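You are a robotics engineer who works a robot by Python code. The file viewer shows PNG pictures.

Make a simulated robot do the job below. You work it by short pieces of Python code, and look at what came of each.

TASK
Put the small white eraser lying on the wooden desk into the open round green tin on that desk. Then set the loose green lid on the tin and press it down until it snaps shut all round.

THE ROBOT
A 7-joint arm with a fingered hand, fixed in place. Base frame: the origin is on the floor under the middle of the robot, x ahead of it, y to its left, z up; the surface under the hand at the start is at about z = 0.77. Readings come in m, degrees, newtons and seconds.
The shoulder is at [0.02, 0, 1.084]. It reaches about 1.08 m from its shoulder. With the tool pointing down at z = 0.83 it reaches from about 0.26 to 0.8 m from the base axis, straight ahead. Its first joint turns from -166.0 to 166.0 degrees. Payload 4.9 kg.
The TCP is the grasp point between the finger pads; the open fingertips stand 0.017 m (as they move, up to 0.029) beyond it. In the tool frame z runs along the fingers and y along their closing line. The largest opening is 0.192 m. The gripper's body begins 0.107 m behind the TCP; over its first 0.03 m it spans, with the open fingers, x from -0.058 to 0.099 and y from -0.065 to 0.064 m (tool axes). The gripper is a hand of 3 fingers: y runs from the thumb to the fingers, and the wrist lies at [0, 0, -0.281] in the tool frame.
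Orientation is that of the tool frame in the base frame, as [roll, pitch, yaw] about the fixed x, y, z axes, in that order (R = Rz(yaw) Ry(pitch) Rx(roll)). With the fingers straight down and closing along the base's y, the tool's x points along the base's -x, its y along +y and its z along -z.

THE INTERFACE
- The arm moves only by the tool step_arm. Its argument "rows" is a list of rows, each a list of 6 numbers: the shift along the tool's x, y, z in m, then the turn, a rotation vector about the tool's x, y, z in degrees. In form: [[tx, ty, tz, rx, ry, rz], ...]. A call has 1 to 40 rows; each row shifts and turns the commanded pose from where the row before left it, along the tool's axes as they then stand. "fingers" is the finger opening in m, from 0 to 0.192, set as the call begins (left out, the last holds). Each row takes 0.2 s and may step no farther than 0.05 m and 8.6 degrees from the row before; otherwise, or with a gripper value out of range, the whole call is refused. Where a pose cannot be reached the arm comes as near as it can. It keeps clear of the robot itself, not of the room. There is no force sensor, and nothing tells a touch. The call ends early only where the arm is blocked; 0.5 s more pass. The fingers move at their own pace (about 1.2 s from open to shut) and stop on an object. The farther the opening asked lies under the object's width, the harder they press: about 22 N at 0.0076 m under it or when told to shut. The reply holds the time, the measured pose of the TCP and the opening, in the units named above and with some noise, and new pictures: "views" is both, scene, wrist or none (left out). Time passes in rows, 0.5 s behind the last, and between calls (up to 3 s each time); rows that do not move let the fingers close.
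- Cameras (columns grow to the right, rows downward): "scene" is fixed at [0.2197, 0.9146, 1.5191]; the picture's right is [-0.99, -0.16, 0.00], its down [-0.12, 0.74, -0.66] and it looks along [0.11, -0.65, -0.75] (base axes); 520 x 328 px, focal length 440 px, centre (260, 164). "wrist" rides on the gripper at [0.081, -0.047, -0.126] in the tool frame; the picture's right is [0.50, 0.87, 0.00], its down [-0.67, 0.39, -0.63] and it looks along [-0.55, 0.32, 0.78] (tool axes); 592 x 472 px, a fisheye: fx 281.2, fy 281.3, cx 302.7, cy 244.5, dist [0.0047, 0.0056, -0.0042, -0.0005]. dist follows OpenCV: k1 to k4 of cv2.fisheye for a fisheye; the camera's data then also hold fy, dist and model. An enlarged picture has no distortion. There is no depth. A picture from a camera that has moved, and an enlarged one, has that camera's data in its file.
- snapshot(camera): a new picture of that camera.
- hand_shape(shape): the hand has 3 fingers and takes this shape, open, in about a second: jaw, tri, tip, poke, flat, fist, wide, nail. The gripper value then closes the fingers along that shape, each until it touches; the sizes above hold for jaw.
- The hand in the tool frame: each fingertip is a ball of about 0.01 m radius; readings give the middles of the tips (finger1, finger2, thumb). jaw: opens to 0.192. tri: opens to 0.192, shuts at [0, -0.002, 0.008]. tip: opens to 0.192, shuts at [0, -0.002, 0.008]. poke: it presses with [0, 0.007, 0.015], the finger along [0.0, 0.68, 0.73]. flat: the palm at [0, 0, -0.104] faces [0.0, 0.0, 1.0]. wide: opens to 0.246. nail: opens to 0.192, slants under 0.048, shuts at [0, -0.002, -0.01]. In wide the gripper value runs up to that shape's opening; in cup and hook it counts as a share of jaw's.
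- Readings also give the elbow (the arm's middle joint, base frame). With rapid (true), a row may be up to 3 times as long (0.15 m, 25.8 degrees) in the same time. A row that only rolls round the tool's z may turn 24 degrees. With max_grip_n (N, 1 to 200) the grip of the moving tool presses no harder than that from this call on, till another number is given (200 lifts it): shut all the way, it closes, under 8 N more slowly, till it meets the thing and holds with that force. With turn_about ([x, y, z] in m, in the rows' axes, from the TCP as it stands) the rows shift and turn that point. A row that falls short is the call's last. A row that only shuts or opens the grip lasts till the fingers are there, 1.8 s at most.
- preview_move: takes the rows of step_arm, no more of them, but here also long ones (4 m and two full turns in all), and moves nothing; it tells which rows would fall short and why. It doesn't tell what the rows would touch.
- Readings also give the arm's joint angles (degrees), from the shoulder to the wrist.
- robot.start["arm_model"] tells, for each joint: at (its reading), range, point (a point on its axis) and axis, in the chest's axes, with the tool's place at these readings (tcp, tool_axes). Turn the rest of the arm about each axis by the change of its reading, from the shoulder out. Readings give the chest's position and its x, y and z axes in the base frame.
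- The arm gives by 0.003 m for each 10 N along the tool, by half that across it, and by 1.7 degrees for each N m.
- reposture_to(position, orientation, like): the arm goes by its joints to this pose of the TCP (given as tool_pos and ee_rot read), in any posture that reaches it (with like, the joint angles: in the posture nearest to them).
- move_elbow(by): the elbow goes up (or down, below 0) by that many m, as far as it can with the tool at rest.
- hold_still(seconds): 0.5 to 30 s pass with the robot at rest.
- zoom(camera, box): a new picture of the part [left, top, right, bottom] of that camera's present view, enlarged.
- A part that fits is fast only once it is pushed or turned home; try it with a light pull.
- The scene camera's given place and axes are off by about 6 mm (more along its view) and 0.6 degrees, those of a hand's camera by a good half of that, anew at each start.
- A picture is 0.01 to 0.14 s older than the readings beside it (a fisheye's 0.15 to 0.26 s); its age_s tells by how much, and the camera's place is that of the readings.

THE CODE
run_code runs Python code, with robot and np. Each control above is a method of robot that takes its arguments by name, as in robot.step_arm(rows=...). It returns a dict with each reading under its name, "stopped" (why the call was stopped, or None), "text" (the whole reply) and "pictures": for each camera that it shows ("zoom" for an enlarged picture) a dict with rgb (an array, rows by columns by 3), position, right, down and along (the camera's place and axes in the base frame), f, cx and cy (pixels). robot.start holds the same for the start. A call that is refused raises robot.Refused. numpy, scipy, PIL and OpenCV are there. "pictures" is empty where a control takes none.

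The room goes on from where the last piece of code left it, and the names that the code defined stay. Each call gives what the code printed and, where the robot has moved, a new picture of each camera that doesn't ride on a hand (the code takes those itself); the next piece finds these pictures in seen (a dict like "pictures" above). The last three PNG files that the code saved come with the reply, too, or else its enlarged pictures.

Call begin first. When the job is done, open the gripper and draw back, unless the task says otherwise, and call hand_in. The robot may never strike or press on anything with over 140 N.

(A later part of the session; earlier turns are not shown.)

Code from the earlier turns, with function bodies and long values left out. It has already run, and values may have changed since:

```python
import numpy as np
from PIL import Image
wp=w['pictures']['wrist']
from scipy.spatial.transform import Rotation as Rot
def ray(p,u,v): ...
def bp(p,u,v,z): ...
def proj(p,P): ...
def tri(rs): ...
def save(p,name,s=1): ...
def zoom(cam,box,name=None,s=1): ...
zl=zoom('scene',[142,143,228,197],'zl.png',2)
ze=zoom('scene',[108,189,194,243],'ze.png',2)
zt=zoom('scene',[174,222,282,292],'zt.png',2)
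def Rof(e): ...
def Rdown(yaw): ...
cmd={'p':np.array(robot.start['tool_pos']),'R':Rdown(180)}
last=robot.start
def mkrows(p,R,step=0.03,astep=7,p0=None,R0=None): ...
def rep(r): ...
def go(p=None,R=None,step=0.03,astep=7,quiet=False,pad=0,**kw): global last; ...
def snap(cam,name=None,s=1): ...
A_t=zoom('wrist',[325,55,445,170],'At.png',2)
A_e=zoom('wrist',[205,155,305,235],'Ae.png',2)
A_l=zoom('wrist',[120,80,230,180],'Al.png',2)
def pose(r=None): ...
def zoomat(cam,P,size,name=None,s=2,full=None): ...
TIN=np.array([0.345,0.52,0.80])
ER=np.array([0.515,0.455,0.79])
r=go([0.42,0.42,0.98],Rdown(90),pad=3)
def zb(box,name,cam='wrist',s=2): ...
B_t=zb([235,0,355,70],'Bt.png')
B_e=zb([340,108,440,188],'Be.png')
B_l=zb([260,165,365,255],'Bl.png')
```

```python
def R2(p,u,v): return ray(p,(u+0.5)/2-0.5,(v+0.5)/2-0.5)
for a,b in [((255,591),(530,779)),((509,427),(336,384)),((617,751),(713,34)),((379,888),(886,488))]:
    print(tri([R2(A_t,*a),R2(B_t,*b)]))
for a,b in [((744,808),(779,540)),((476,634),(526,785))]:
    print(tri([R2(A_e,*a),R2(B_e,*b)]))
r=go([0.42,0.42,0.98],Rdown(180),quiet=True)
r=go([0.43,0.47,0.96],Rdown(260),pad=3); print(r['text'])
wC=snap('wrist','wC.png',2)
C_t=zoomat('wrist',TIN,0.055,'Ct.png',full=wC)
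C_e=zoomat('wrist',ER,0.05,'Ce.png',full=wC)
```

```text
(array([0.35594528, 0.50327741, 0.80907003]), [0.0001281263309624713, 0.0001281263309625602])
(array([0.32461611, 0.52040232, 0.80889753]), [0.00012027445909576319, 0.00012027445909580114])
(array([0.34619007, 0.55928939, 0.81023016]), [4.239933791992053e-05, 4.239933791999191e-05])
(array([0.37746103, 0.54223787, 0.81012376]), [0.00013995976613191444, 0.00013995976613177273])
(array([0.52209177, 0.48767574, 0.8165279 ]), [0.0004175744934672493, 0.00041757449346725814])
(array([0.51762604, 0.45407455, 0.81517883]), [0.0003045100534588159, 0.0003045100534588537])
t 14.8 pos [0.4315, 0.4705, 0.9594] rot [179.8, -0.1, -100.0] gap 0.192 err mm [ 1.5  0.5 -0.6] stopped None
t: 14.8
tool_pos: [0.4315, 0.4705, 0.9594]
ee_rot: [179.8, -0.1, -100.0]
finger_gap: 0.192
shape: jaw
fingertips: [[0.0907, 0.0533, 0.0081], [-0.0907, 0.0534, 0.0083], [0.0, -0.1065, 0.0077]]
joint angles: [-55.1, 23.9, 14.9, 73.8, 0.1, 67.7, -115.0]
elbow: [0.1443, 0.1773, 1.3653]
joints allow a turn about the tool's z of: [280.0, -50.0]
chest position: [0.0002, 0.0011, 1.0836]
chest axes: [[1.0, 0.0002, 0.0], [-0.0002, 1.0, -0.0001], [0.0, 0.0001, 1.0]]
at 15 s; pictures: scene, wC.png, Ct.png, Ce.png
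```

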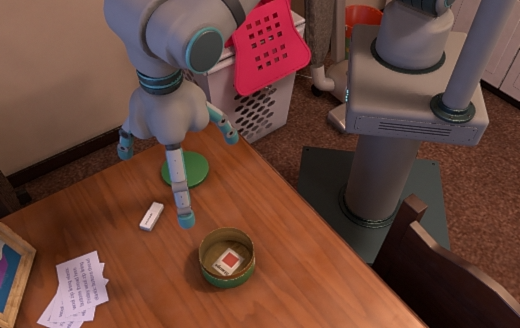

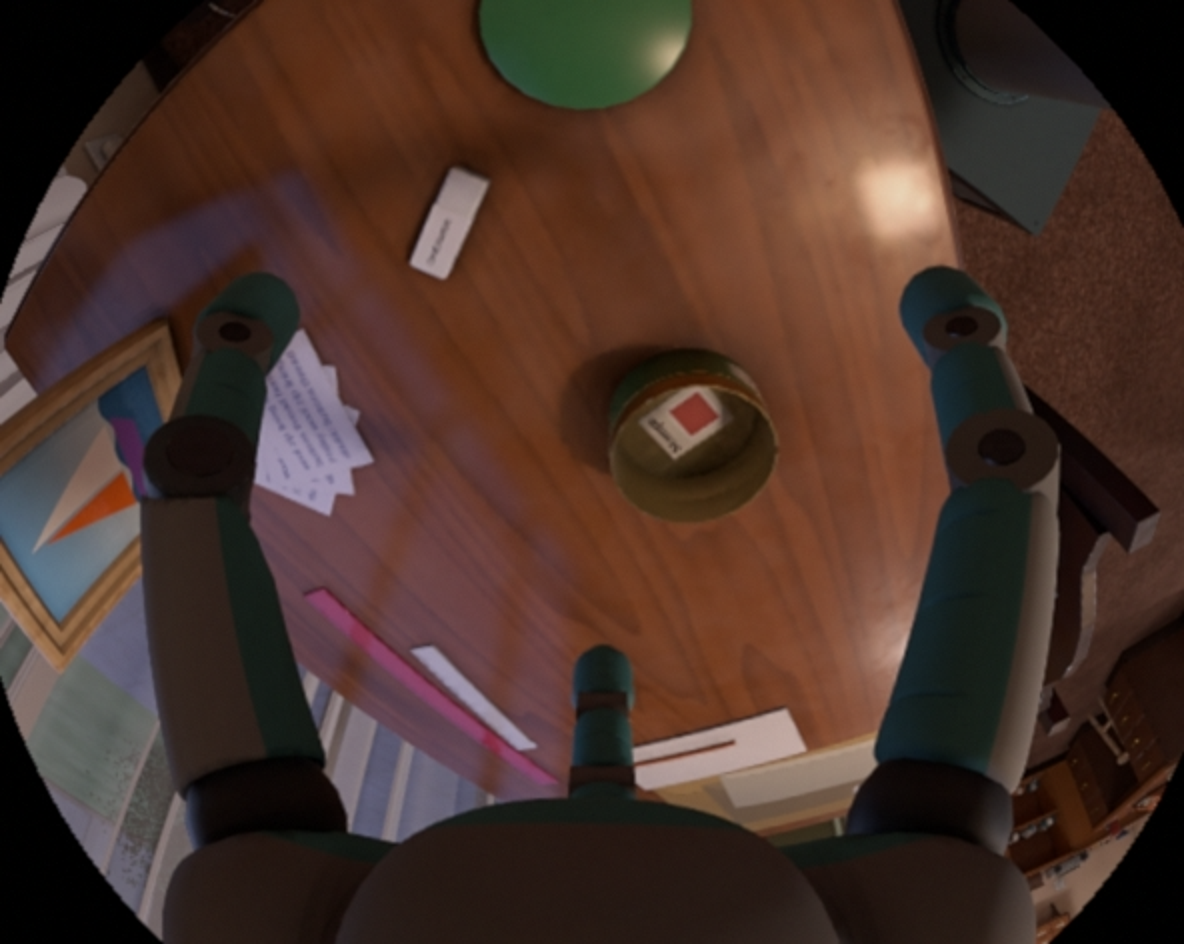

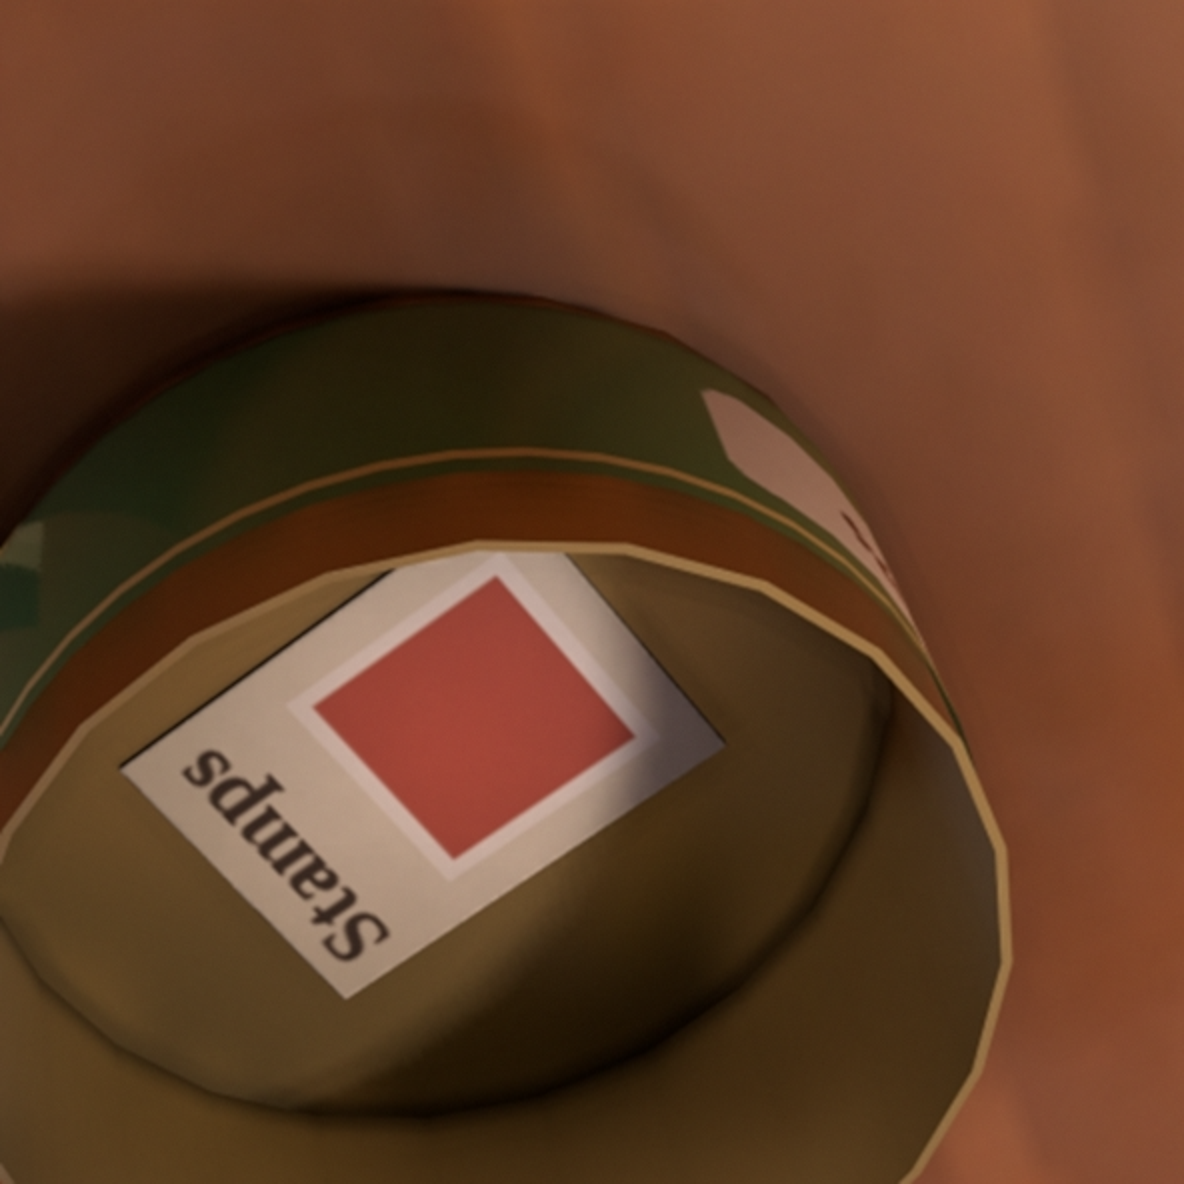

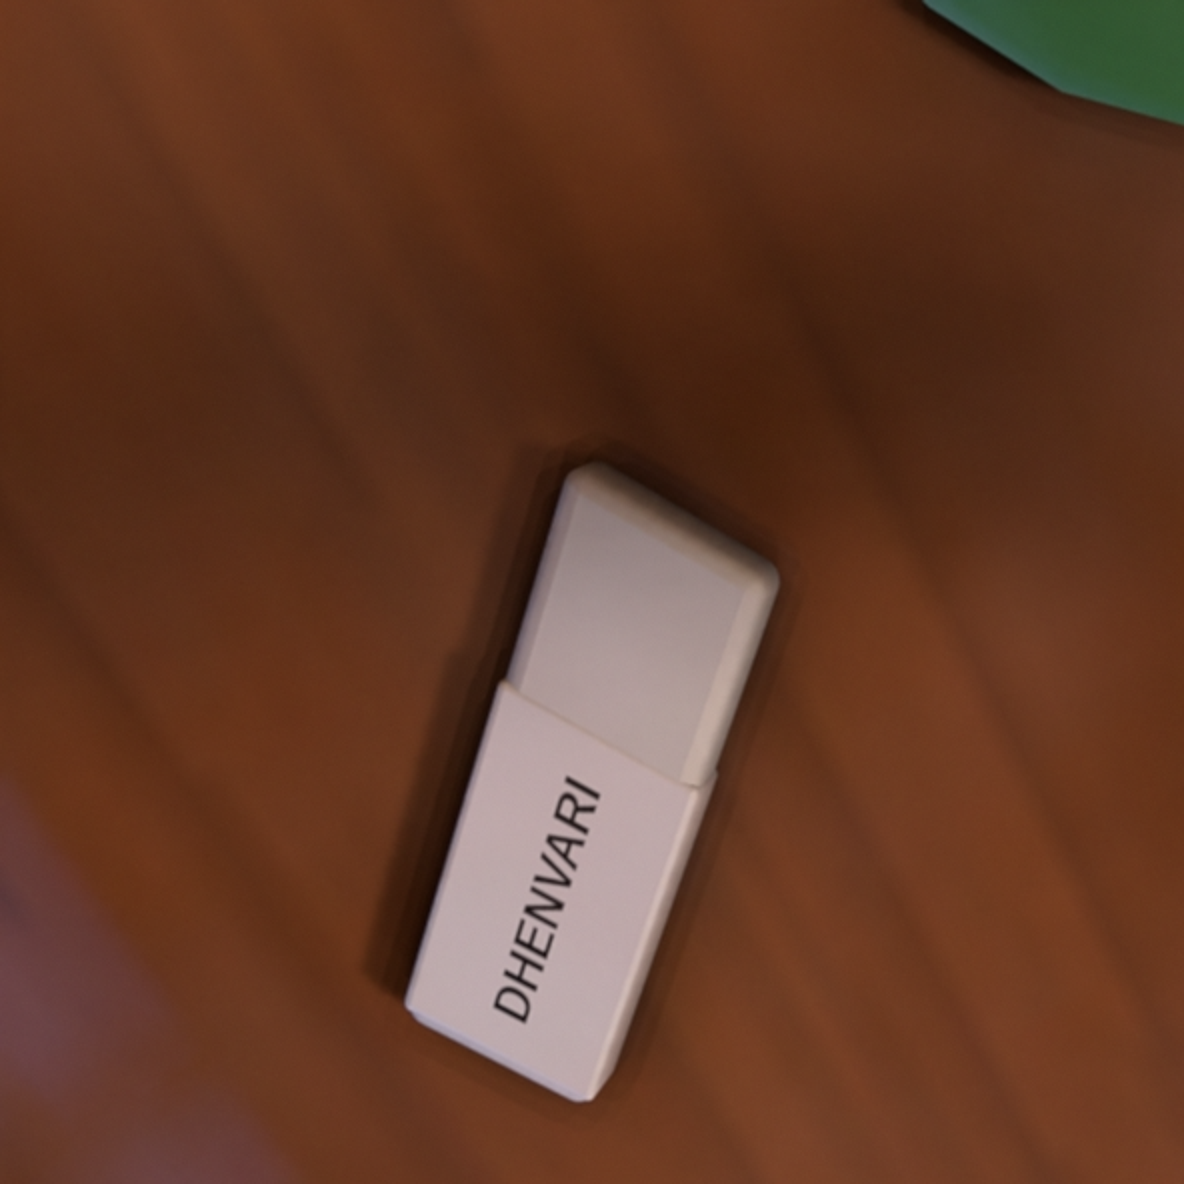

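```python
from scipy.optimize import least_squares
for z in (A_t,B_t,C_t):
    print(np.round(z['tR'].T@(z['position']-z['tp']),4),np.round(z['tR'].T@z['along'],4),np.round(z['tR'].T@z['right'],4))
obs={
's1':[(A_t,255,591),(B_t,530,779),(zt,528,240)],
's2':[(A_t,509,427),(B_t,336,384),(C_t,726,745),(zt,676,350)],
's3':[(A_t,617,751),(B_t,713,34),(C_t,347,999)],
's4':[(A_t,379,888),(B_t,886,488),(C_t,120,768),(zt,366,414)],
'r1':[(A_t,316,605),(B_t,541,676),(C_t,497,575),(zt,534,281)],
'r2':[(A_t,477,503),(B_t,420,417),(C_t,636,737),(zt,628,351)],
'r3':[(A_t,530,656),(B_t,592,262),(C_t,454,861),(zt,553,433)],
'r4':[(A_t,374,751),(B_t,707,535),(C_t,313,707),(zt,457,362)],
'I1':[(A_e,574,589),(B_e,495,686),(C_e,599,795),(ze,541,301)],
'I2':[(A_e,558,612),(B_e,514,705),(C_e,567,779),(ze,523,295)],
'D1':[(A_e,768,715),(B_e,680,504),(C_e,526,1023),(ze,464,435)],
'D2':[(A_e,751,738),(B_e,698,523),(C_e,494,1008),(ze,445,428)],
}
def isw(p): return p['rgb'].shape[0]!=328
def corr(p,xw=None,xs=None):
    x=(XW if xw is None else xw) if isw(p) else (XS if xs is None else xs)
    Rc=np.stack([p['right'],p['down'],p['along']],1)
    Rn=Rc@Rot.from_rotvec(x[3:]).as_matrix()
    q=dict(p); q['position']=np.array(p['position'])+Rc@x[:3]; q['right'],q['down'],q['along']=Rn.T
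    return q
def BA(obs,sig=0.0004):
    names=list(obs)
    P0=np.array([tri([R2(*o) for o in obs[n] if isw(o[0])])[0] for n in names])
    def res(x):
        out=[]
        for n,P in zip(names,x[12:].reshape(-1,3)):
            for (p,u,v) in obs[n]:
                o,d=R2(corr(p,x[:6],x[6:12]),u,v)
                out+=list(np.cross(P-o,d)/sig)
        out+=list(x[:3]/0.003)+list(x[3:6]/np.radians(0.3))+list(x[6:9]/0.006)+list(x[9:12]/np.radians(0.6))
        return np.array(out)
    s=least_squares(res,np.r_[np.zeros(12),P0.ravel()],x_scale=0.001)
    cov=np.linalg.inv(s.jac.T@s.jac); sd=np.sqrt(np.diag(cov))
    print('rms mm',np.sqrt(np.mean(s.fun[:-12]**2))*sig*1000)
    print('wrist',np.round(s.x[:3]*1000,1),np.round(np.degrees(s.x[3:6]),2),'sd',np.round(sd[:3]*1000,1),np.round(np.degrees(sd[3:6]),2))
    print('scene',np.round(s.x[6:9]*1000,1),np.round(np.degrees(s.x[9:12]),2))
    PP=dict(zip(names,s.x[12:].reshape(-1,3)))
    for i,n in enumerate(names): print(n,np.round(PP[n],4),np.round(sd[12+3*i:15+3*i]*1000,1))
    return s.x[:6],s.x[6:12],PP
XW,XS,PP=BA(obs)
```

```text
[ 0.0823 -0.0441 -0.1265] [-0.5464  0.3168  0.7753] [ 5.015e-01  8.652e-01 -1.000e-04]
[ 0.0822 -0.0471 -0.125 ] [-0.5473  0.3167  0.7747] [ 0.4993  0.8664 -0.0014]
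[ 0.0812 -0.0454 -0.1266] [-0.5471  0.3157  0.7754] [5.002e-01 8.658e-01 3.000e-04]
rms mm 0.0698475099492705
wrist [ 0.7 -2.4 -1.1] [ 0.43  0.13 -0.  ] sd [1.1 1.9 2.2] [0.17 0.2  0.15]
scene [-1.1  1.4 -4.2] [-0.4  -0.33 -0.14]
s1 [0.3525 0.5084 0.7795] [0.4 0.4 3.2]
s2 [0.318  0.5273 0.7789] [0.5 0.5 3.2]
s3 [0.3416 0.5703 0.7793] [0.5 0.7 3.3]
s4 [0.3761 0.5516 0.7789] [0.4 0.4 3.1]
r1 [0.3493 0.5174 0.7794] [0.4 0.4 3.1]
r2 [0.3274 0.5295 0.7793] [0.4 0.4 3.1]
r3 [0.3385 0.5497 0.7795] [0.5 0.5 3.1]
r4 [0.3605 0.5377 0.7795] [0.4 0.4 3.1]
I1 [0.5185 0.462  0.7858] [0.5 0.4 3.1]
I2 [0.5219 0.4615 0.7861] [0.5 0.4 3.1]
D1 [0.5227 0.4887 0.7852] [0.5 0.4 3.1]
D2 [0.5261 0.4882 0.7856] [0.5 0.4 3.1]
at 15 s; pictures: none, as the robot has not moved
```

```python
views=[(wp,np.array(robot.start['tool_pos']),Rdown(180),np.array(robot.start['tool_pos']),Rdown(180)),
(A_t,np.array([0.42,0.48,0.98]),Rdown(180),A_t['tp'],A_t['tR']),
(B_t,np.array([0.42,0.42,0.98]),Rdown(90),B_t['tp'],B_t['tR']),
(C_t,np.array([0.43,0.47,0.96]),Rdown(260),C_t['tp'],C_t['tR'])]
def camR(p): return np.stack([p['right'],p['down'],p['along']],1)
Rtc=Rdown(180).T@camR(wp)
for v in views:
    Rt=camR(v[0])@Rtc.T
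    tp=v[0]['position']-Rt@np.array([0.081,-0.047,-0.126])
    print(np.round(Rot.from_matrix(Rt).as_euler('xyz',degrees=True),2),np.round((tp-v[1])*1000,1),np.round((tp-v[3])*1000,1))
for i in range(3):
    r=robot.hold_still(seconds=2); w=snap('wrist'); print(r['tool_pos'],r['ee_rot'],w['position'],w['along'])
```

```text
[180.   0. 180.] [ 0.2  1.6 -0.7] [ 0.2  1.6 -0.7]
[-1.7997e+02 -2.0000e-02 -1.7990e+02] [ 2.3  2.2 -1. ] [-1.4  3.   0.4]
[-179.96   -0.21   90.16] [ 1.2  2.  -0.4] [-0.1  1.2 -0.9]
[ 1.7986e+02 -1.0000e-01 -9.9980e+01] [-0.   0.6 -0. ] [-1.5  0.1  0.6]
[0.4315, 0.4704, 0.9594] [179.8, -0.1, -100.1] [0.4626 0.3827 1.086 ] [-0.2182  0.593  -0.7751]
[0.4315, 0.4704, 0.9594] [179.8, -0.1, -100.1] [0.4626 0.3827 1.086 ] [-0.2182  0.593  -0.7751]
[0.4315, 0.4704, 0.9594] [179.8, -0.1, -100.1] [0.4626 0.3827 1.086 ] [-0.2182  0.593  -0.7751]
at 21 s; pictures: scene
```

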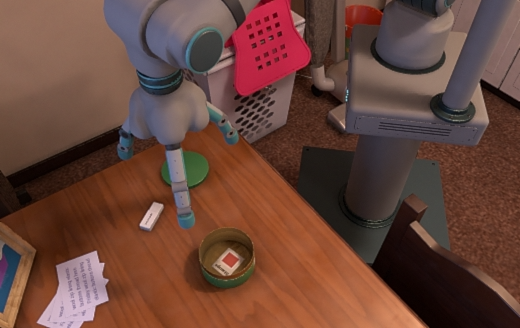

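```python
def bp2(p,u,v,z):
    o,d=R2(corr(p),u,v); return o+d*(z-o[2])/d[2]
# eraser corners
for p_,pts in [(A_e,[(316,517),(408,400),(850,688),(744,808)]),(B_e,[(385,908),(280,812),(662,415),(779,540)]),(C_e,[(568,480),(765,592),(590,1102),(405,1005)])]:
    print([np.round(bp2(p_,u,v,0.7855)[:2],4) for u,v in pts])
def fitcirc(sets,x0):
    def res(x):
        out=[]
        for p_,pts in sets:
            for u,v in pts:
                P=bp2(p_,u,v,x[2]); out.append(np.hypot(*(P[:2]-x[:2]))-x[3])
        return np.array(out)*1000
    s=least_squares(res,x0,x_scale=0.001); print(np.round(s.x,4),'rms',np.round(np.sqrt(np.mean(s.fun**2)),2)); return s.x
lidA=[(297,515),(320,427),(369,358),(443,313),(535,296),(636,311),(737,354),(830,420),(907,505),(964,600),(996,695),(1004,785),(992,862),(959,928),(906,976),(841,1006),(765,1016),(683,1008)]
lidB=[(587,270),(705,284),(810,325),(897,388),(958,468),(990,558),(993,652),(969,742),(920,822),(852,887),(770,936),(677,966),(576,977),(475,967),(380,938),(297,889),(231,823),(186,745),(165,656),(173,560),(208,470),(273,392),(362,327),(470,285)]
lidS=[(234,335),(245,283),(805,290),(795,235),(765,186),(722,148),(665,119),(597,104),(525,102),(727,452),(770,402),(665,494),(595,524),(517,537),(437,535),(365,517)]
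Lc=fitcirc([(A_l,lidA),(B_l,lidB),(zl,lidS)],[0.48,0.33,0.79,0.05])
for s in [(A_l,lidA),(B_l,lidB),(zl,lidS)]:
    P=np.array([bp2(s[0],u,v,Lc[2]) for u,v in s[1]]); print(np.round((np.hypot(*(P[:,:2]-Lc[:2]).T)-Lc[3])*1000,1))
# lid bottom
for u,v in [(585,234),(698,247),(470,248)]:
    print([(z,round(np.hypot(*(bp2(B_l,u,v,z)[:2]-Lc[:2]))-Lc[3],4)) for z in (0.772,0.774,0.776,0.778)])
tinA=[(632,283),(733,310),(816,371),(875,456),(902,556),(902,662),(876,770),(827,868),(762,953),(686,1022),(602,1070),(515,1097),(427,1102),(343,1086),(270,1049),(209,989),(166,908),(147,816),(150,713),(179,607),(235,502),(313,408),(410,337),(520,293)]
tinB=[(88,95),(85,298),(118,492),(178,656),(260,794),(358,897),(468,964),(583,994),(698,984),(808,939),(912,856),(1000,736),(1070,582),(1112,402),(1122,203)]
tinC=[(475,541),(630,544),(767,580),(880,648),(962,741),(1006,850),(1012,964),(980,1075),(325,573),(188,636),(78,725)]
tinS=[(247,275),(258,218),(288,163),(510,46),(575,52),(637,70),(688,103),(728,148),(755,202),(767,262),(760,322),(495,508)]
Tc=fitcirc([(A_t,tinA),(B_t,tinB),(C_t,tinC),(zt,tinS)],[0.345,0.54,0.82,0.047])
```

```text
[array([0.525 , 0.4333]), array([0.5065, 0.4371]), array([0.5144, 0.4953]), array([0.5356, 0.4917])]
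[array([0.5253, 0.4337]), array([0.5059, 0.4368]), array([0.5141, 0.4948]), array([0.5355, 0.4916])]
[array([0.5263, 0.4339]), array([0.5054, 0.4367]), array([0.5141, 0.4951]), array([0.5359, 0.4915])]
[0.4877 0.3359 0.7845 0.0514] rms 0.18
[ 0.3  0.1  0.1 -0.  -0.  -0.1 -0.2 -0.1 -0.2 -0.2 -0.2 -0.2  0.1  0.2
 -0.  -0.  -0.   0.4]
[ 0.   0.   0.   0.1  0.1 -0.1 -0.2 -0.1 -0.1 -0.1 -0.1 -0.3 -0.4 -0.5
 -0.2 -0.1 -0.1 -0.   0.   0.   0.2 -0.   0.   0. ]
[ 0.   0.  -0.2  0.1  0.2  0.3  0.4  0.2  0.3  0.  -0.2 -0.1  0.3  0.
  0.1  0.3]
[(0.772, np.float64(-0.0013)), (0.774, np.float64(-0.0004)), (0.776, np.float64(0.0005)), (0.778, np.float64(0.0014))]
[(0.772, np.float64(-0.0012)), (0.774, np.float64(-0.0003)), (0.776, np.float64(0.0005)), (0.778, np.float64(0.0014))]
[(0.772, np.float64(-0.0012)), (0.774, np.float64(-0.0003)), (0.776, np.float64(0.0006)), (0.778, np.float64(0.0015))]
[0.3472 0.5393 0.8239 0.0495] rms 0.12
at 21 s; pictures: none, as the robot has not moved
```

```python
r=robot.hand_shape(shape='tri'); print(r['text'])
for g in (0.14,0.12,0.105,0.09):
    r=go(fingers=g,pad=2,quiet=True); print(g,r['finger_gap'],r['fingertips'])
r=go(fingers=0.105,pad=2,quiet=True)
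zoom('scene',[70,40,290,240],'h1.png',2)
r=robot.hand_shape(shape='nail'); print(r['text'])
for g in (0.105,0.06,0.045,0.02,0.034):
    r=go(fingers=g,pad=2,quiet=True); print(g,r['finger_gap'],r['fingertips'])
zoom('scene',[70,40,290,240],'h2.png',2)
snap('wrist','h3.png',2);
```

```text
t: 21.7
tool_pos: [0.4315, 0.4704, 0.9594]
ee_rot: [179.8, -0.1, -100.1]
finger_gap: 0.192
shape: tri
fingertips: [[0.0907, 0.0533, 0.0081], [-0.0907, 0.0534, 0.0083], [0.0, -0.1065, 0.0077]]
joint angles: [-55.0, 23.8, 14.9, 73.8, 0.1, 67.7, -114.9]
elbow: [0.1443, 0.1773, 1.3653]
chest position: [0.0002, 0.0011, 1.0836]
chest axes: [[1.0, 0.0002, 0.0], [-0.0002, 1.0, -0.0001], [0.0, 0.0001, 1.0]]
0.14 0.1391 [[0.069, 0.0401, 0.0077], [-0.0691, 0.0402, 0.0071], [0.0, -0.0796, 0.0075]]
0.12 0.1186 [[0.0601, 0.0358, 0.0082], [-0.0598, 0.0351, 0.0079], [0.0003, -0.0697, 0.0075]]
0.105 0.1047 [[0.054, 0.0309, 0.0072], [-0.0539, 0.0315, 0.0064], [0.0001, -0.0615, 0.007]]
0.09 0.0889 [[0.0469, 0.0262, 0.0084], [-0.0478, 0.0271, 0.0078], [0.0002, -0.054, 0.0085]]
t: 30.0
tool_pos: [0.4315, 0.4704, 0.9594]
ee_rot: [179.8, -0.1, -100.1]
finger_gap: 0.1839
shape: nail
fingertips: [[0.0906, 0.052, 0.0085], [-0.0902, 0.0523, 0.0084], [-0.0004, -0.1041, 0.0092]]
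joint angles: [-55.0, 23.9, 14.9, 73.8, 0.1, 67.7, -114.9]
elbow: [0.1443, 0.1773, 1.3653]
chest position: [0.0002, 0.0011, 1.0836]
chest axes: [[1.0, 0.0002, 0.0], [-0.0002, 1.0, -0.0001], [0.0, 0.0001, 1.0]]
0.105 0.1041 [[0.0543, 0.0305, 0.0082], [-0.0526, 0.0311, 0.0084], [0.0001, -0.0615, 0.0077]]
0.06 0.0589 [[0.0336, 0.0185, -0.0012], [-0.0342, 0.0205, -0.0019], [-0.0002, -0.0401, -0.0008]]
0.045 0.0432 [[0.0282, 0.0162, -0.0098], [-0.0287, 0.0162, -0.0102], [0.0001, -0.0317, -0.0098]]
0.02 0.0192 [[0.0165, 0.0092, -0.01], [-0.0167, 0.0101, -0.0099], [-0.0002, -0.019, -0.0105]]
0.034 0.0332 [[0.0243, 0.0124, -0.0101], [-0.0231, 0.0132, -0.0097], [0.0001, -0.0269, -0.0097]]
at 38 s; pictures: scene, h1.png, h2.png, h3.png
```

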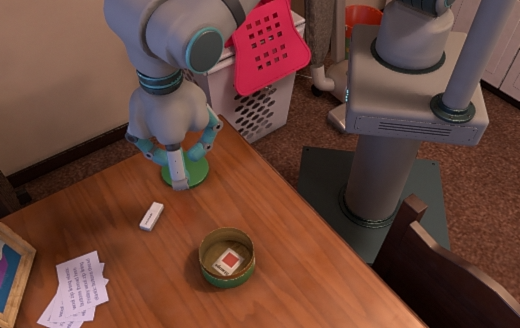

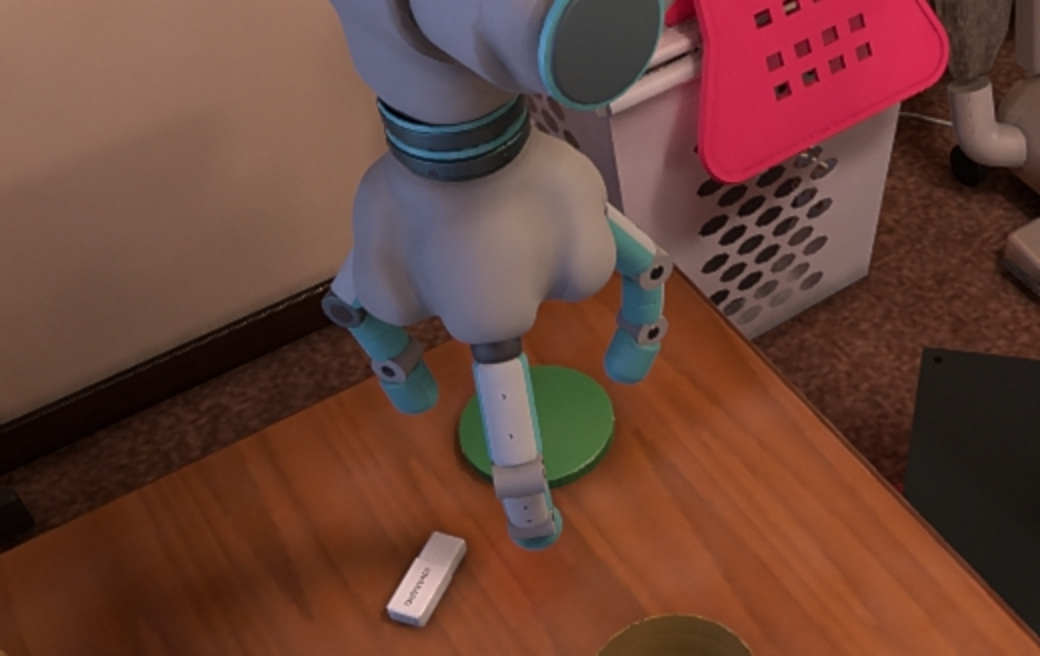

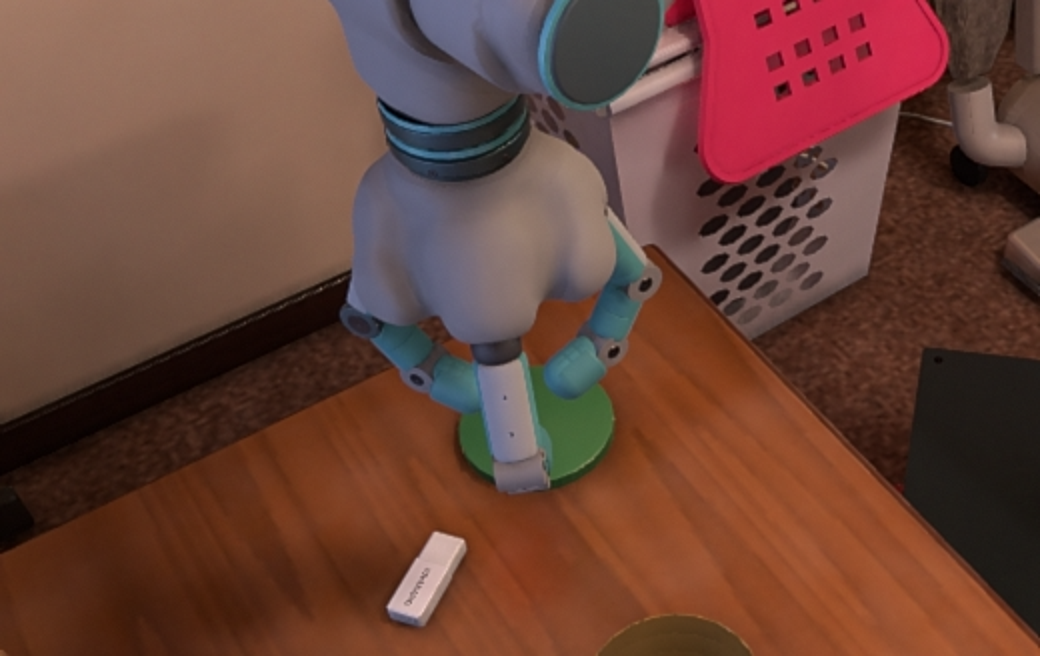

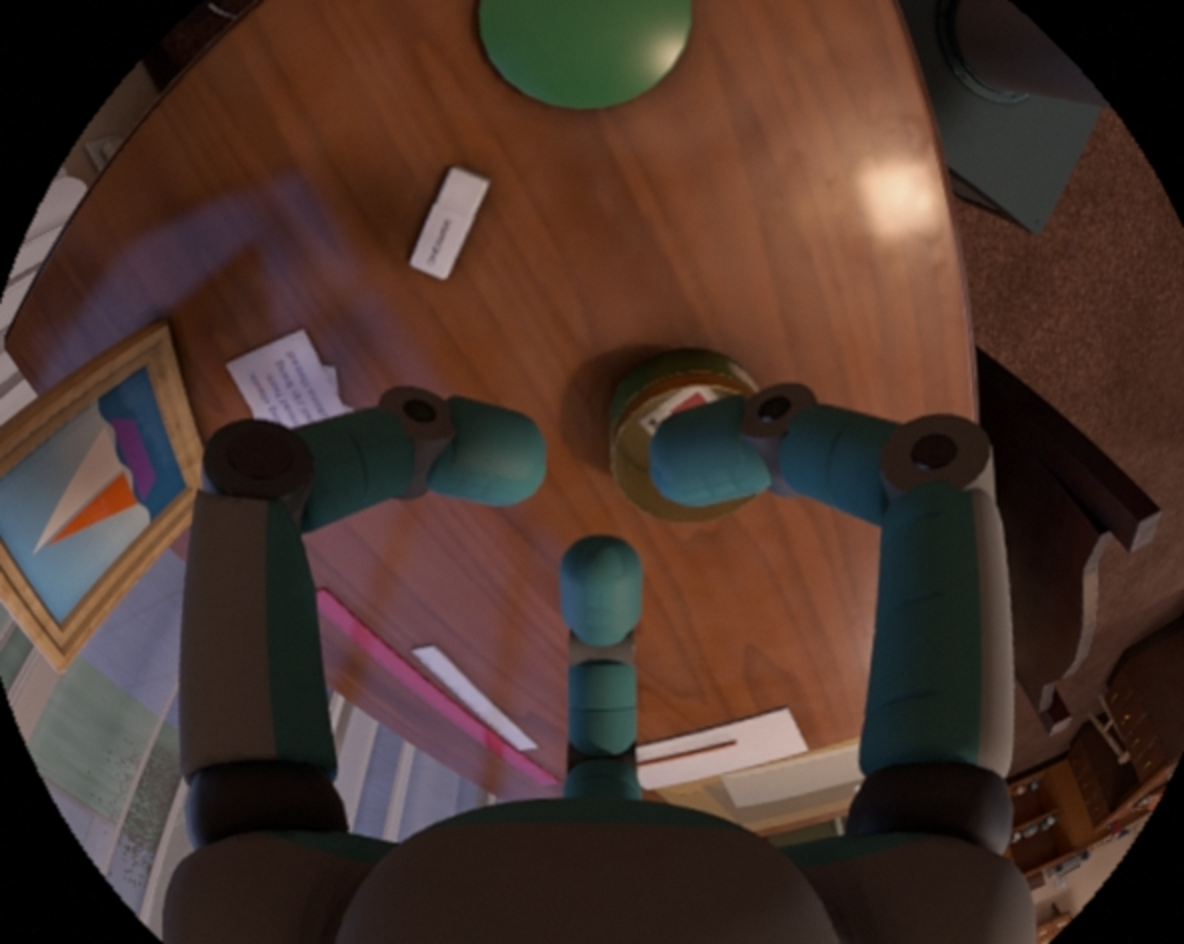

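```python
ims=[];HS={}
for sh in ('tip','tri','jaw'):
    robot.hand_shape(shape=sh)
    r=go(fingers=0.036,pad=6,quiet=True); r=go(pad=2,quiet=True); print(sh,r['finger_gap'],r['fingertips'])
    w=snap('wrist'); HS[sh]=w
    z=zoom('scene',[90,70,250,220])
    ims.append((w['rgb'],z['rgb']))
Image.fromarray(np.hstack([a for a,b in ims])).save('h1.png')
Image.fromarray(np.hstack([b for a,b in ims])).save('h2.png')
```

```text
tip 0.0345 [[0.0241, 0.0131, 0.0078], [-0.0236, 0.0141, 0.008], [-0.0002, -0.0286, 0.0085]]
tri 0.0371 [[0.0241, 0.014, 0.0083], [-0.0237, 0.0145, 0.008], [-0.0004, -0.0282, 0.0069]]
jaw 0.0363 [[0.024, 0.0138, 0.0076], [-0.0237, 0.0139, 0.008], [-0.0004, -0.0275, 0.0076]]
at 56 s; pictures: scene, h1.png, h2.png
```

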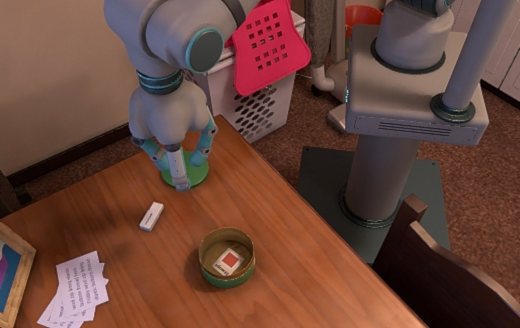

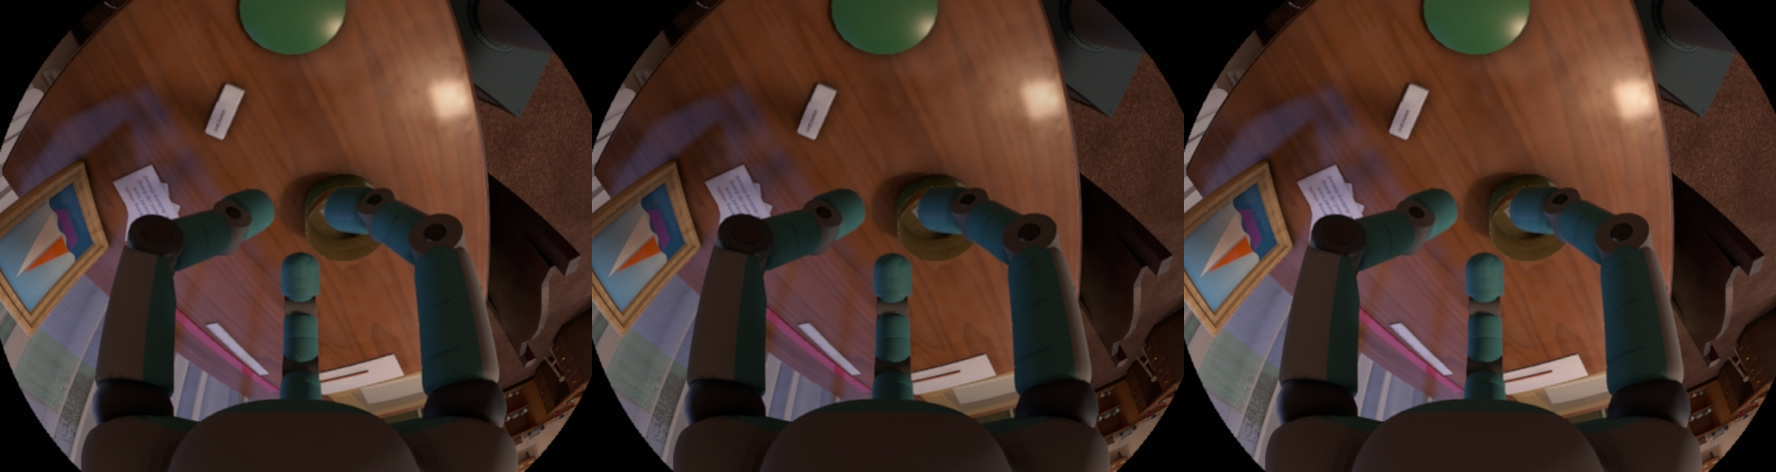

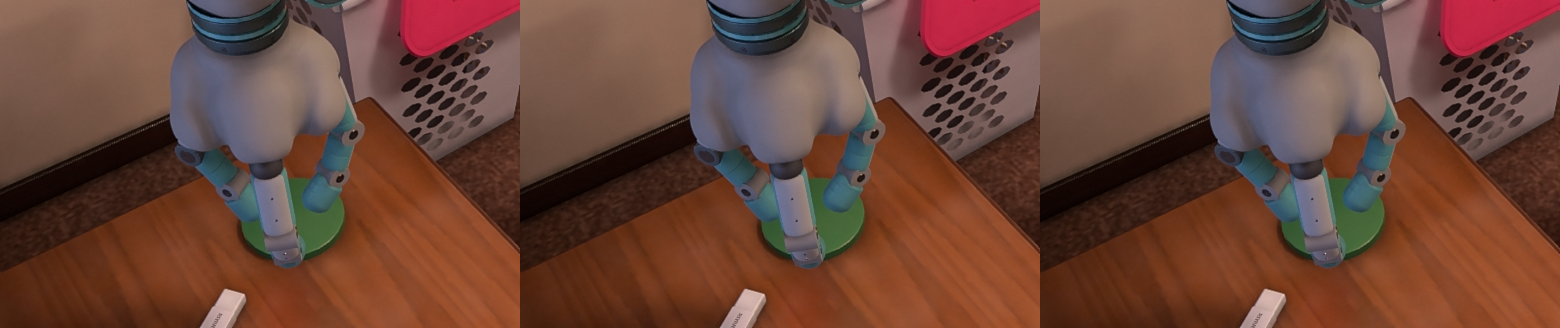

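```python
OC=np.array([0.081,-0.047,-0.126])
def tpose(p):
    Rt=camR(p)@Rtc.T
    return np.array(p['position'])-Rt@np.array([0.0812,-0.0462,-0.1258]),Rt
def toolray(p,u,v):
    tp,Rt=tpose(p); o,d=ray(corr(p),u,v); return Rt.T@(o-tp),Rt.T@d
def fplane(p,u,v,off,ang=30):
    e=np.array([np.cos(np.radians(ang)),np.sin(np.radians(ang)),0]); n=np.array([e[1],-e[0],0])
    o,d=toolray(p,u,v)
    if n@o<0: n=-n
    P=o+d*(off-n@o)/(n@d); return np.round([P@e,P[2]],4)
w=HS['jaw']
for nm,u,v,off in [('dist',374,199,0.01),('mid',437,232,0.011),('tipedge',325,211,0),('tipc',345,211,0),('distout',393,195,0.005)]:
    print(nm,fplane(w,u,v,off))
F=zoom('wrist',[200,140,480,320],'h1.png',2)
```

```text
dist [ 0.0467 -0.011 ]
mid [ 0.0637 -0.0499]
tipedge [0.0171 0.0152]
tipc [0.0289 0.0059]
distout [ 0.056 -0.007]
at 56 s; pictures: h1.png
```

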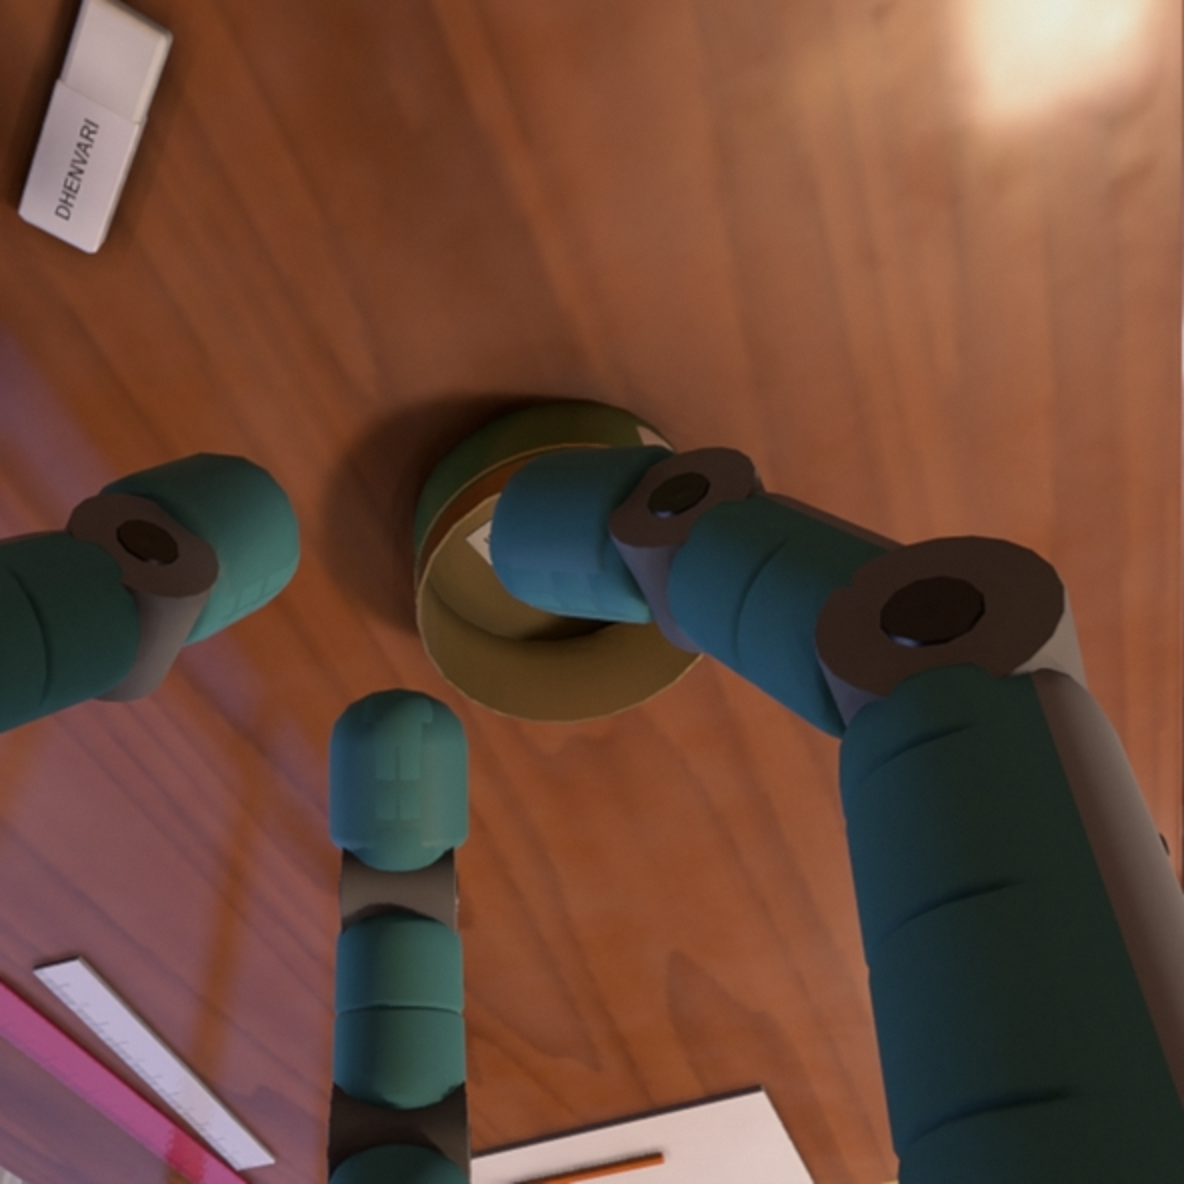

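```python
robot.hand_shape(shape='tip')
E=np.array([0.5204,0.4643]); Re=Rdown(260.9)
Pg=np.r_[E+0.007*Re[:2,1],0]
r=go([Pg[0],Pg[1],0.96],Re,fingers=0.056,pad=2)
r=go([Pg[0],Pg[1],0.845],Re,step=0.02,pad=3); print(r['fingertips'])
w=snap('wrist','w.png',2); print(tpose(w)[0],(tpose(w)[0]-cmd['p'])*1000)
D_e=zoomat('wrist',[E[0],E[1],0.785],0.05,'De.png',full=w)
```

```text
t 58.6 pos [0.5135, 0.4645, 0.9602] rot [-180.0, -0.1, -99.1] gap 0.1124 err mm [ 0.  -0.9  0.2] stopped None
t 60.6 pos [0.5164, 0.465, 0.8444] rot [-180.0, -0.1, -99.1] gap 0.0557 err mm [ 2.9 -0.4 -0.6] stopped None
[[0.0328, 0.0188, 0.0083], [-0.0324, 0.0194, 0.0082], [0.0006, -0.0377, 0.0079]]
[0.51499793 0.46628857 0.84416051] [ 1.509829    0.88146525 -0.83948531]
at 61 s; pictures: scene, w.png, De.png
```

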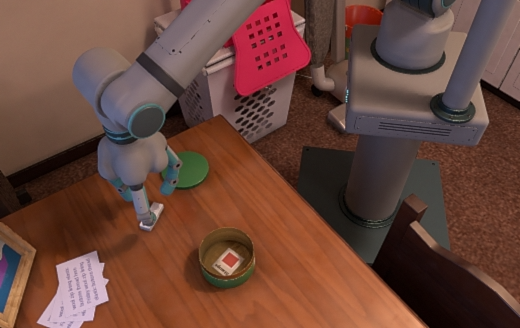

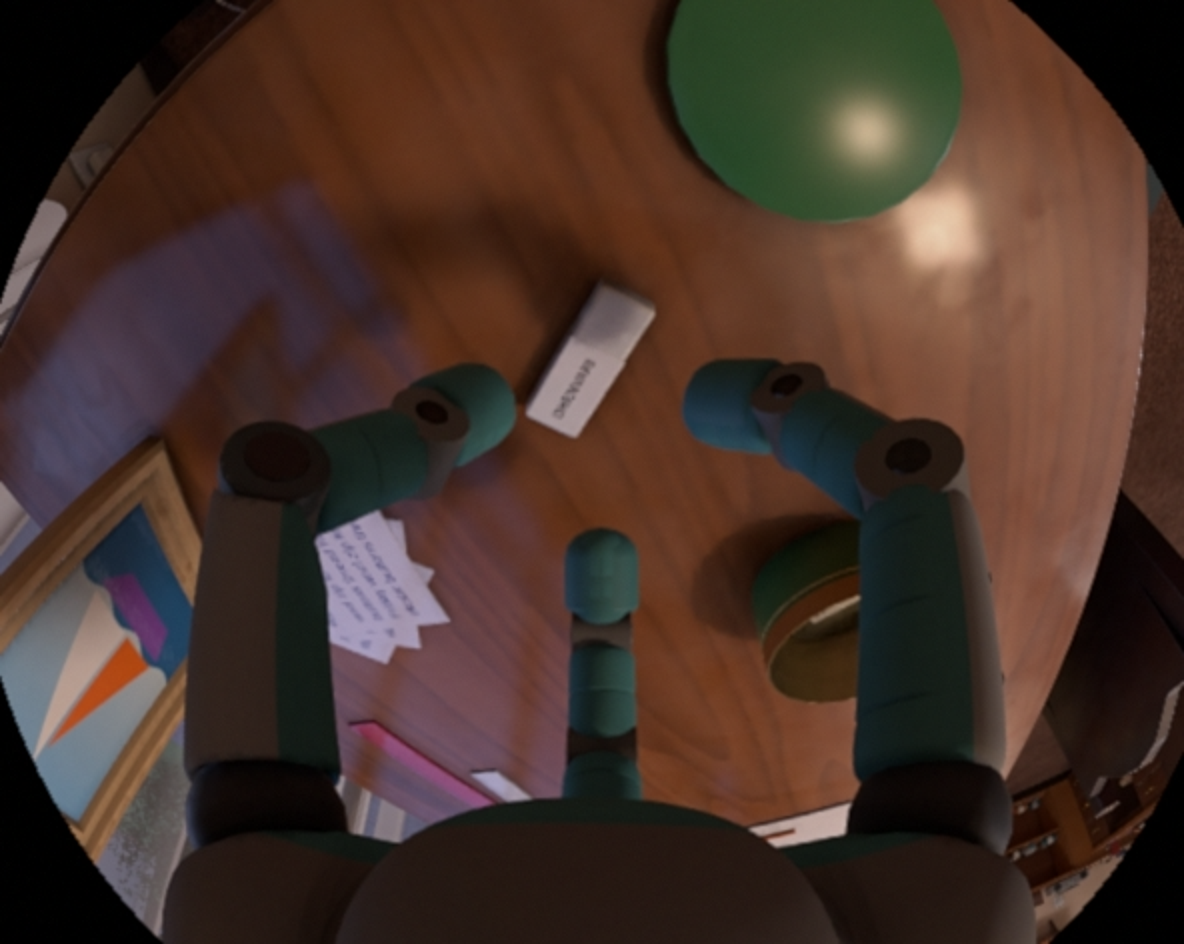

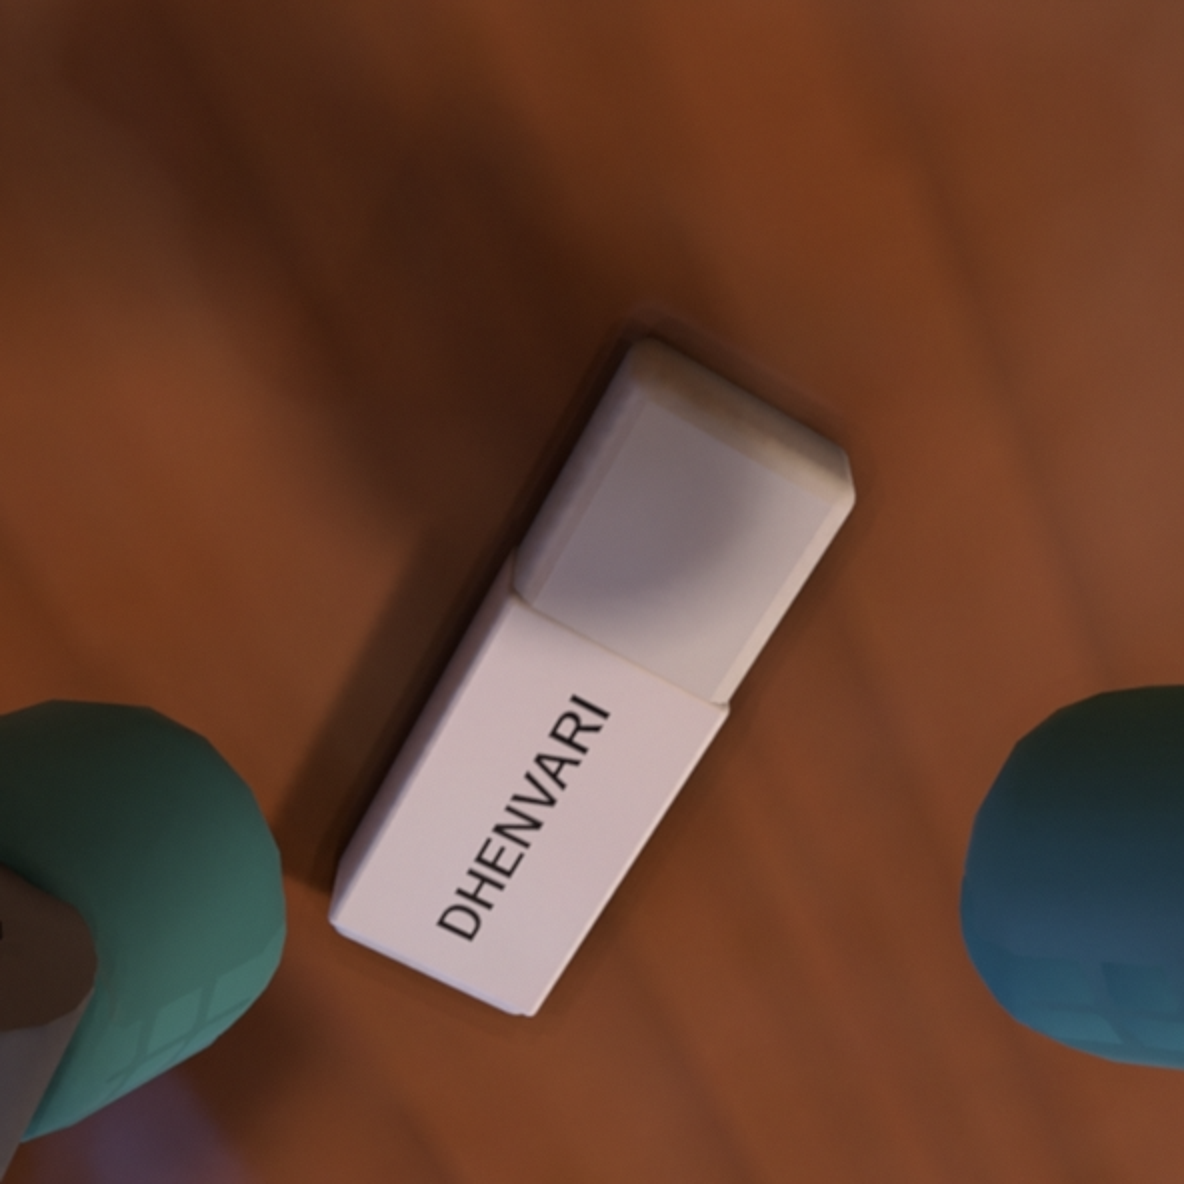

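```python
obs['I1'].append((D_e,608,715));obs['I2'].append((D_e,573,697));obs['D1'].append((D_e,472,941));obs['D2'].append((D_e,437,921))
XW,XS,PP=BA(obs)
Lc=fitcirc([(A_l,lidA),(B_l,lidB),(zl,lidS)],Lc)
Tc=fitcirc([(A_t,tinA),(B_t,tinB),(C_t,tinC),(zt,tinS)],Tc)
ze_=np.mean([PP[k][2] for k in ('I1','I2','D1','D2')])
cs=np.array([bp2(D_e,u,v,ze_) for u,v in [(640,385),(850,497),(532,1016),(332,920)]]); print(cs,cs.mean(0))
tp,Rt=tpose(D_e); print((cs-tp)@Rt)
```

```text
rms mm 0.0862824305449403
wrist [ 0.6 -1.9 -0.6] [0.62 0.08 0.13] sd [0.9 1.9 2.2] [0.14 0.18 0.11]
scene [-0.7  1.7 -5.9] [-0.46 -0.32 -0.04]
s1 [0.3524 0.5088 0.7775] [0.3 0.3 3.1]
s2 [0.3178 0.5279 0.777 ] [0.4 0.4 3. ]
s3 [0.3416 0.5711 0.7772] [0.5 0.6 3.1]
s4 [0.3762 0.5521 0.777 ] [0.4 0.3 3. ]
r1 [0.3492 0.5178 0.7776] [0.4 0.3 3. ]
r2 [0.3272 0.5301 0.7775] [0.4 0.4 3. ]
r3 [0.3384 0.5503 0.7776] [0.4 0.4 3. ]
r4 [0.3605 0.5382 0.7776] [0.4 0.3 3. ]
I1 [0.519  0.4618 0.7837] [0.4 0.3 3. ]
I2 [0.5225 0.4613 0.7839] [0.4 0.3 3. ]
D1 [0.5232 0.4887 0.7834] [0.4 0.4 2.9]
D2 [0.5268 0.4881 0.7833] [0.4 0.4 2.9]
[0.488  0.3349 0.7818 0.0516] rms 0.23
[0.3472 0.5399 0.8224 0.0497] rms 0.17
[[0.52670281 0.43360072 0.78356752]
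 [0.50693286 0.43595814 0.78356752]
 [0.51491841 0.49455685 0.78356752]
 [0.5362936  0.49108103 0.78356752]] [0.52121192 0.46379919 0.78356752]
[[ 0.03041903 -0.01642372  0.06067864]
 [ 0.03118548  0.00347087  0.06059492]
 [-0.02794519  0.00476522  0.0605555 ]
 [-0.02785825 -0.01688998  0.06064715]]
at 61 s; pictures: none, as the robot has not moved
```

```python
def state(tag=''):
    w=snap('wrist'); tp,Rt=tpose(w)
    print(tag,'cmd',np.round(cmd['p'],4),'cam-cmd',np.round((tp-cmd['p'])*1000,1),'read-cmd',np.round((np.array(last['tool_pos'])-cmd['p'])*1000,1),np.round(Rot.from_matrix(Rt).as_euler('xyz',degrees=True),2),last['finger_gap'],(np.array(last['fingertips'])*1000).round(1).tolist())
    return w
P=cmd['p']+0.001*Re[:,0]
for z in (0.815,0.800,0.797,0.795,0.7935,0.792):
    go([P[0],P[1],z],step=0.008,pad=2,quiet=True); w=state()
save(w,'w.png',2)
zoom('scene',[108,179,194,243],'s.png',2);
```

```text
cmd [0.5133 0.4644 0.815 ] cam-cmd [ 0.9  1.2 -0.7] read-cmd [ 0.9 -0.5 -1.8] [-1.7986e+02 -1.1000e-01 -9.9140e+01] 0.0557 [[32.8, 18.8, 8.3], [-32.4, 19.4, 8.2], [0.6, -37.7, 7.9]]
 cmd [0.5133 0.4644 0.8   ] cam-cmd [1.5 1.8 0.2] read-cmd [ 0.5 -0.1  0.3] [-1.7977e+02 -4.0000e-02 -9.9090e+01] 0.0557 [[32.8, 18.8, 8.3], [-32.4, 19.4, 8.2], [0.6, -37.7, 7.9]]
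 cmd [0.5133 0.4644 0.797 ] cam-cmd [0.5 0.8 0.3] read-cmd [ 1.1  0.9 -0.9] [-1.798e+02 -3.000e-02 -9.909e+01] 0.0557 [[32.8, 18.8, 8.3], [-32.4, 19.4, 8.2], [0.6, -37.7, 7.9]]
 cmd [0.5133 0.4644 0.795 ] cam-cmd [ 1.8  1.5 -0.3] read-cmd [ 2.   1.  -0.8] [-1.7974e+02 -1.0000e-02 -9.9090e+01] 0.0557 [[32.8, 18.8, 8.3], [-32.4, 19.4, 8.2], [0.6, -37.7, 7.9]]
 cmd [0.5133 0.4644 0.7935] cam-cmd [ 2.4  1.2 -0.9] read-cmd [ 1.7  0.5 -0.2] [-1.7985e+02 -5.0000e-02 -9.9070e+01] 0.0557 [[32.8, 18.8, 8.3], [-32.4, 19.4, 8.2], [0.6, -37.7, 7.9]]
 cmd [0.5133 0.4644 0.792 ] cam-cmd [0.5 1.7 0.1] read-cmd [ 0.5  0.2 -0.2] [-1.7973e+02 -5.0000e-02 -9.9070e+01] 0.0557 [[32.8, 18.8, 8.3], [-32.4, 19.4, 8.2], [0.6, -37.7, 7.9]]
at 66 s; pictures: scene, w.png, s.png
```

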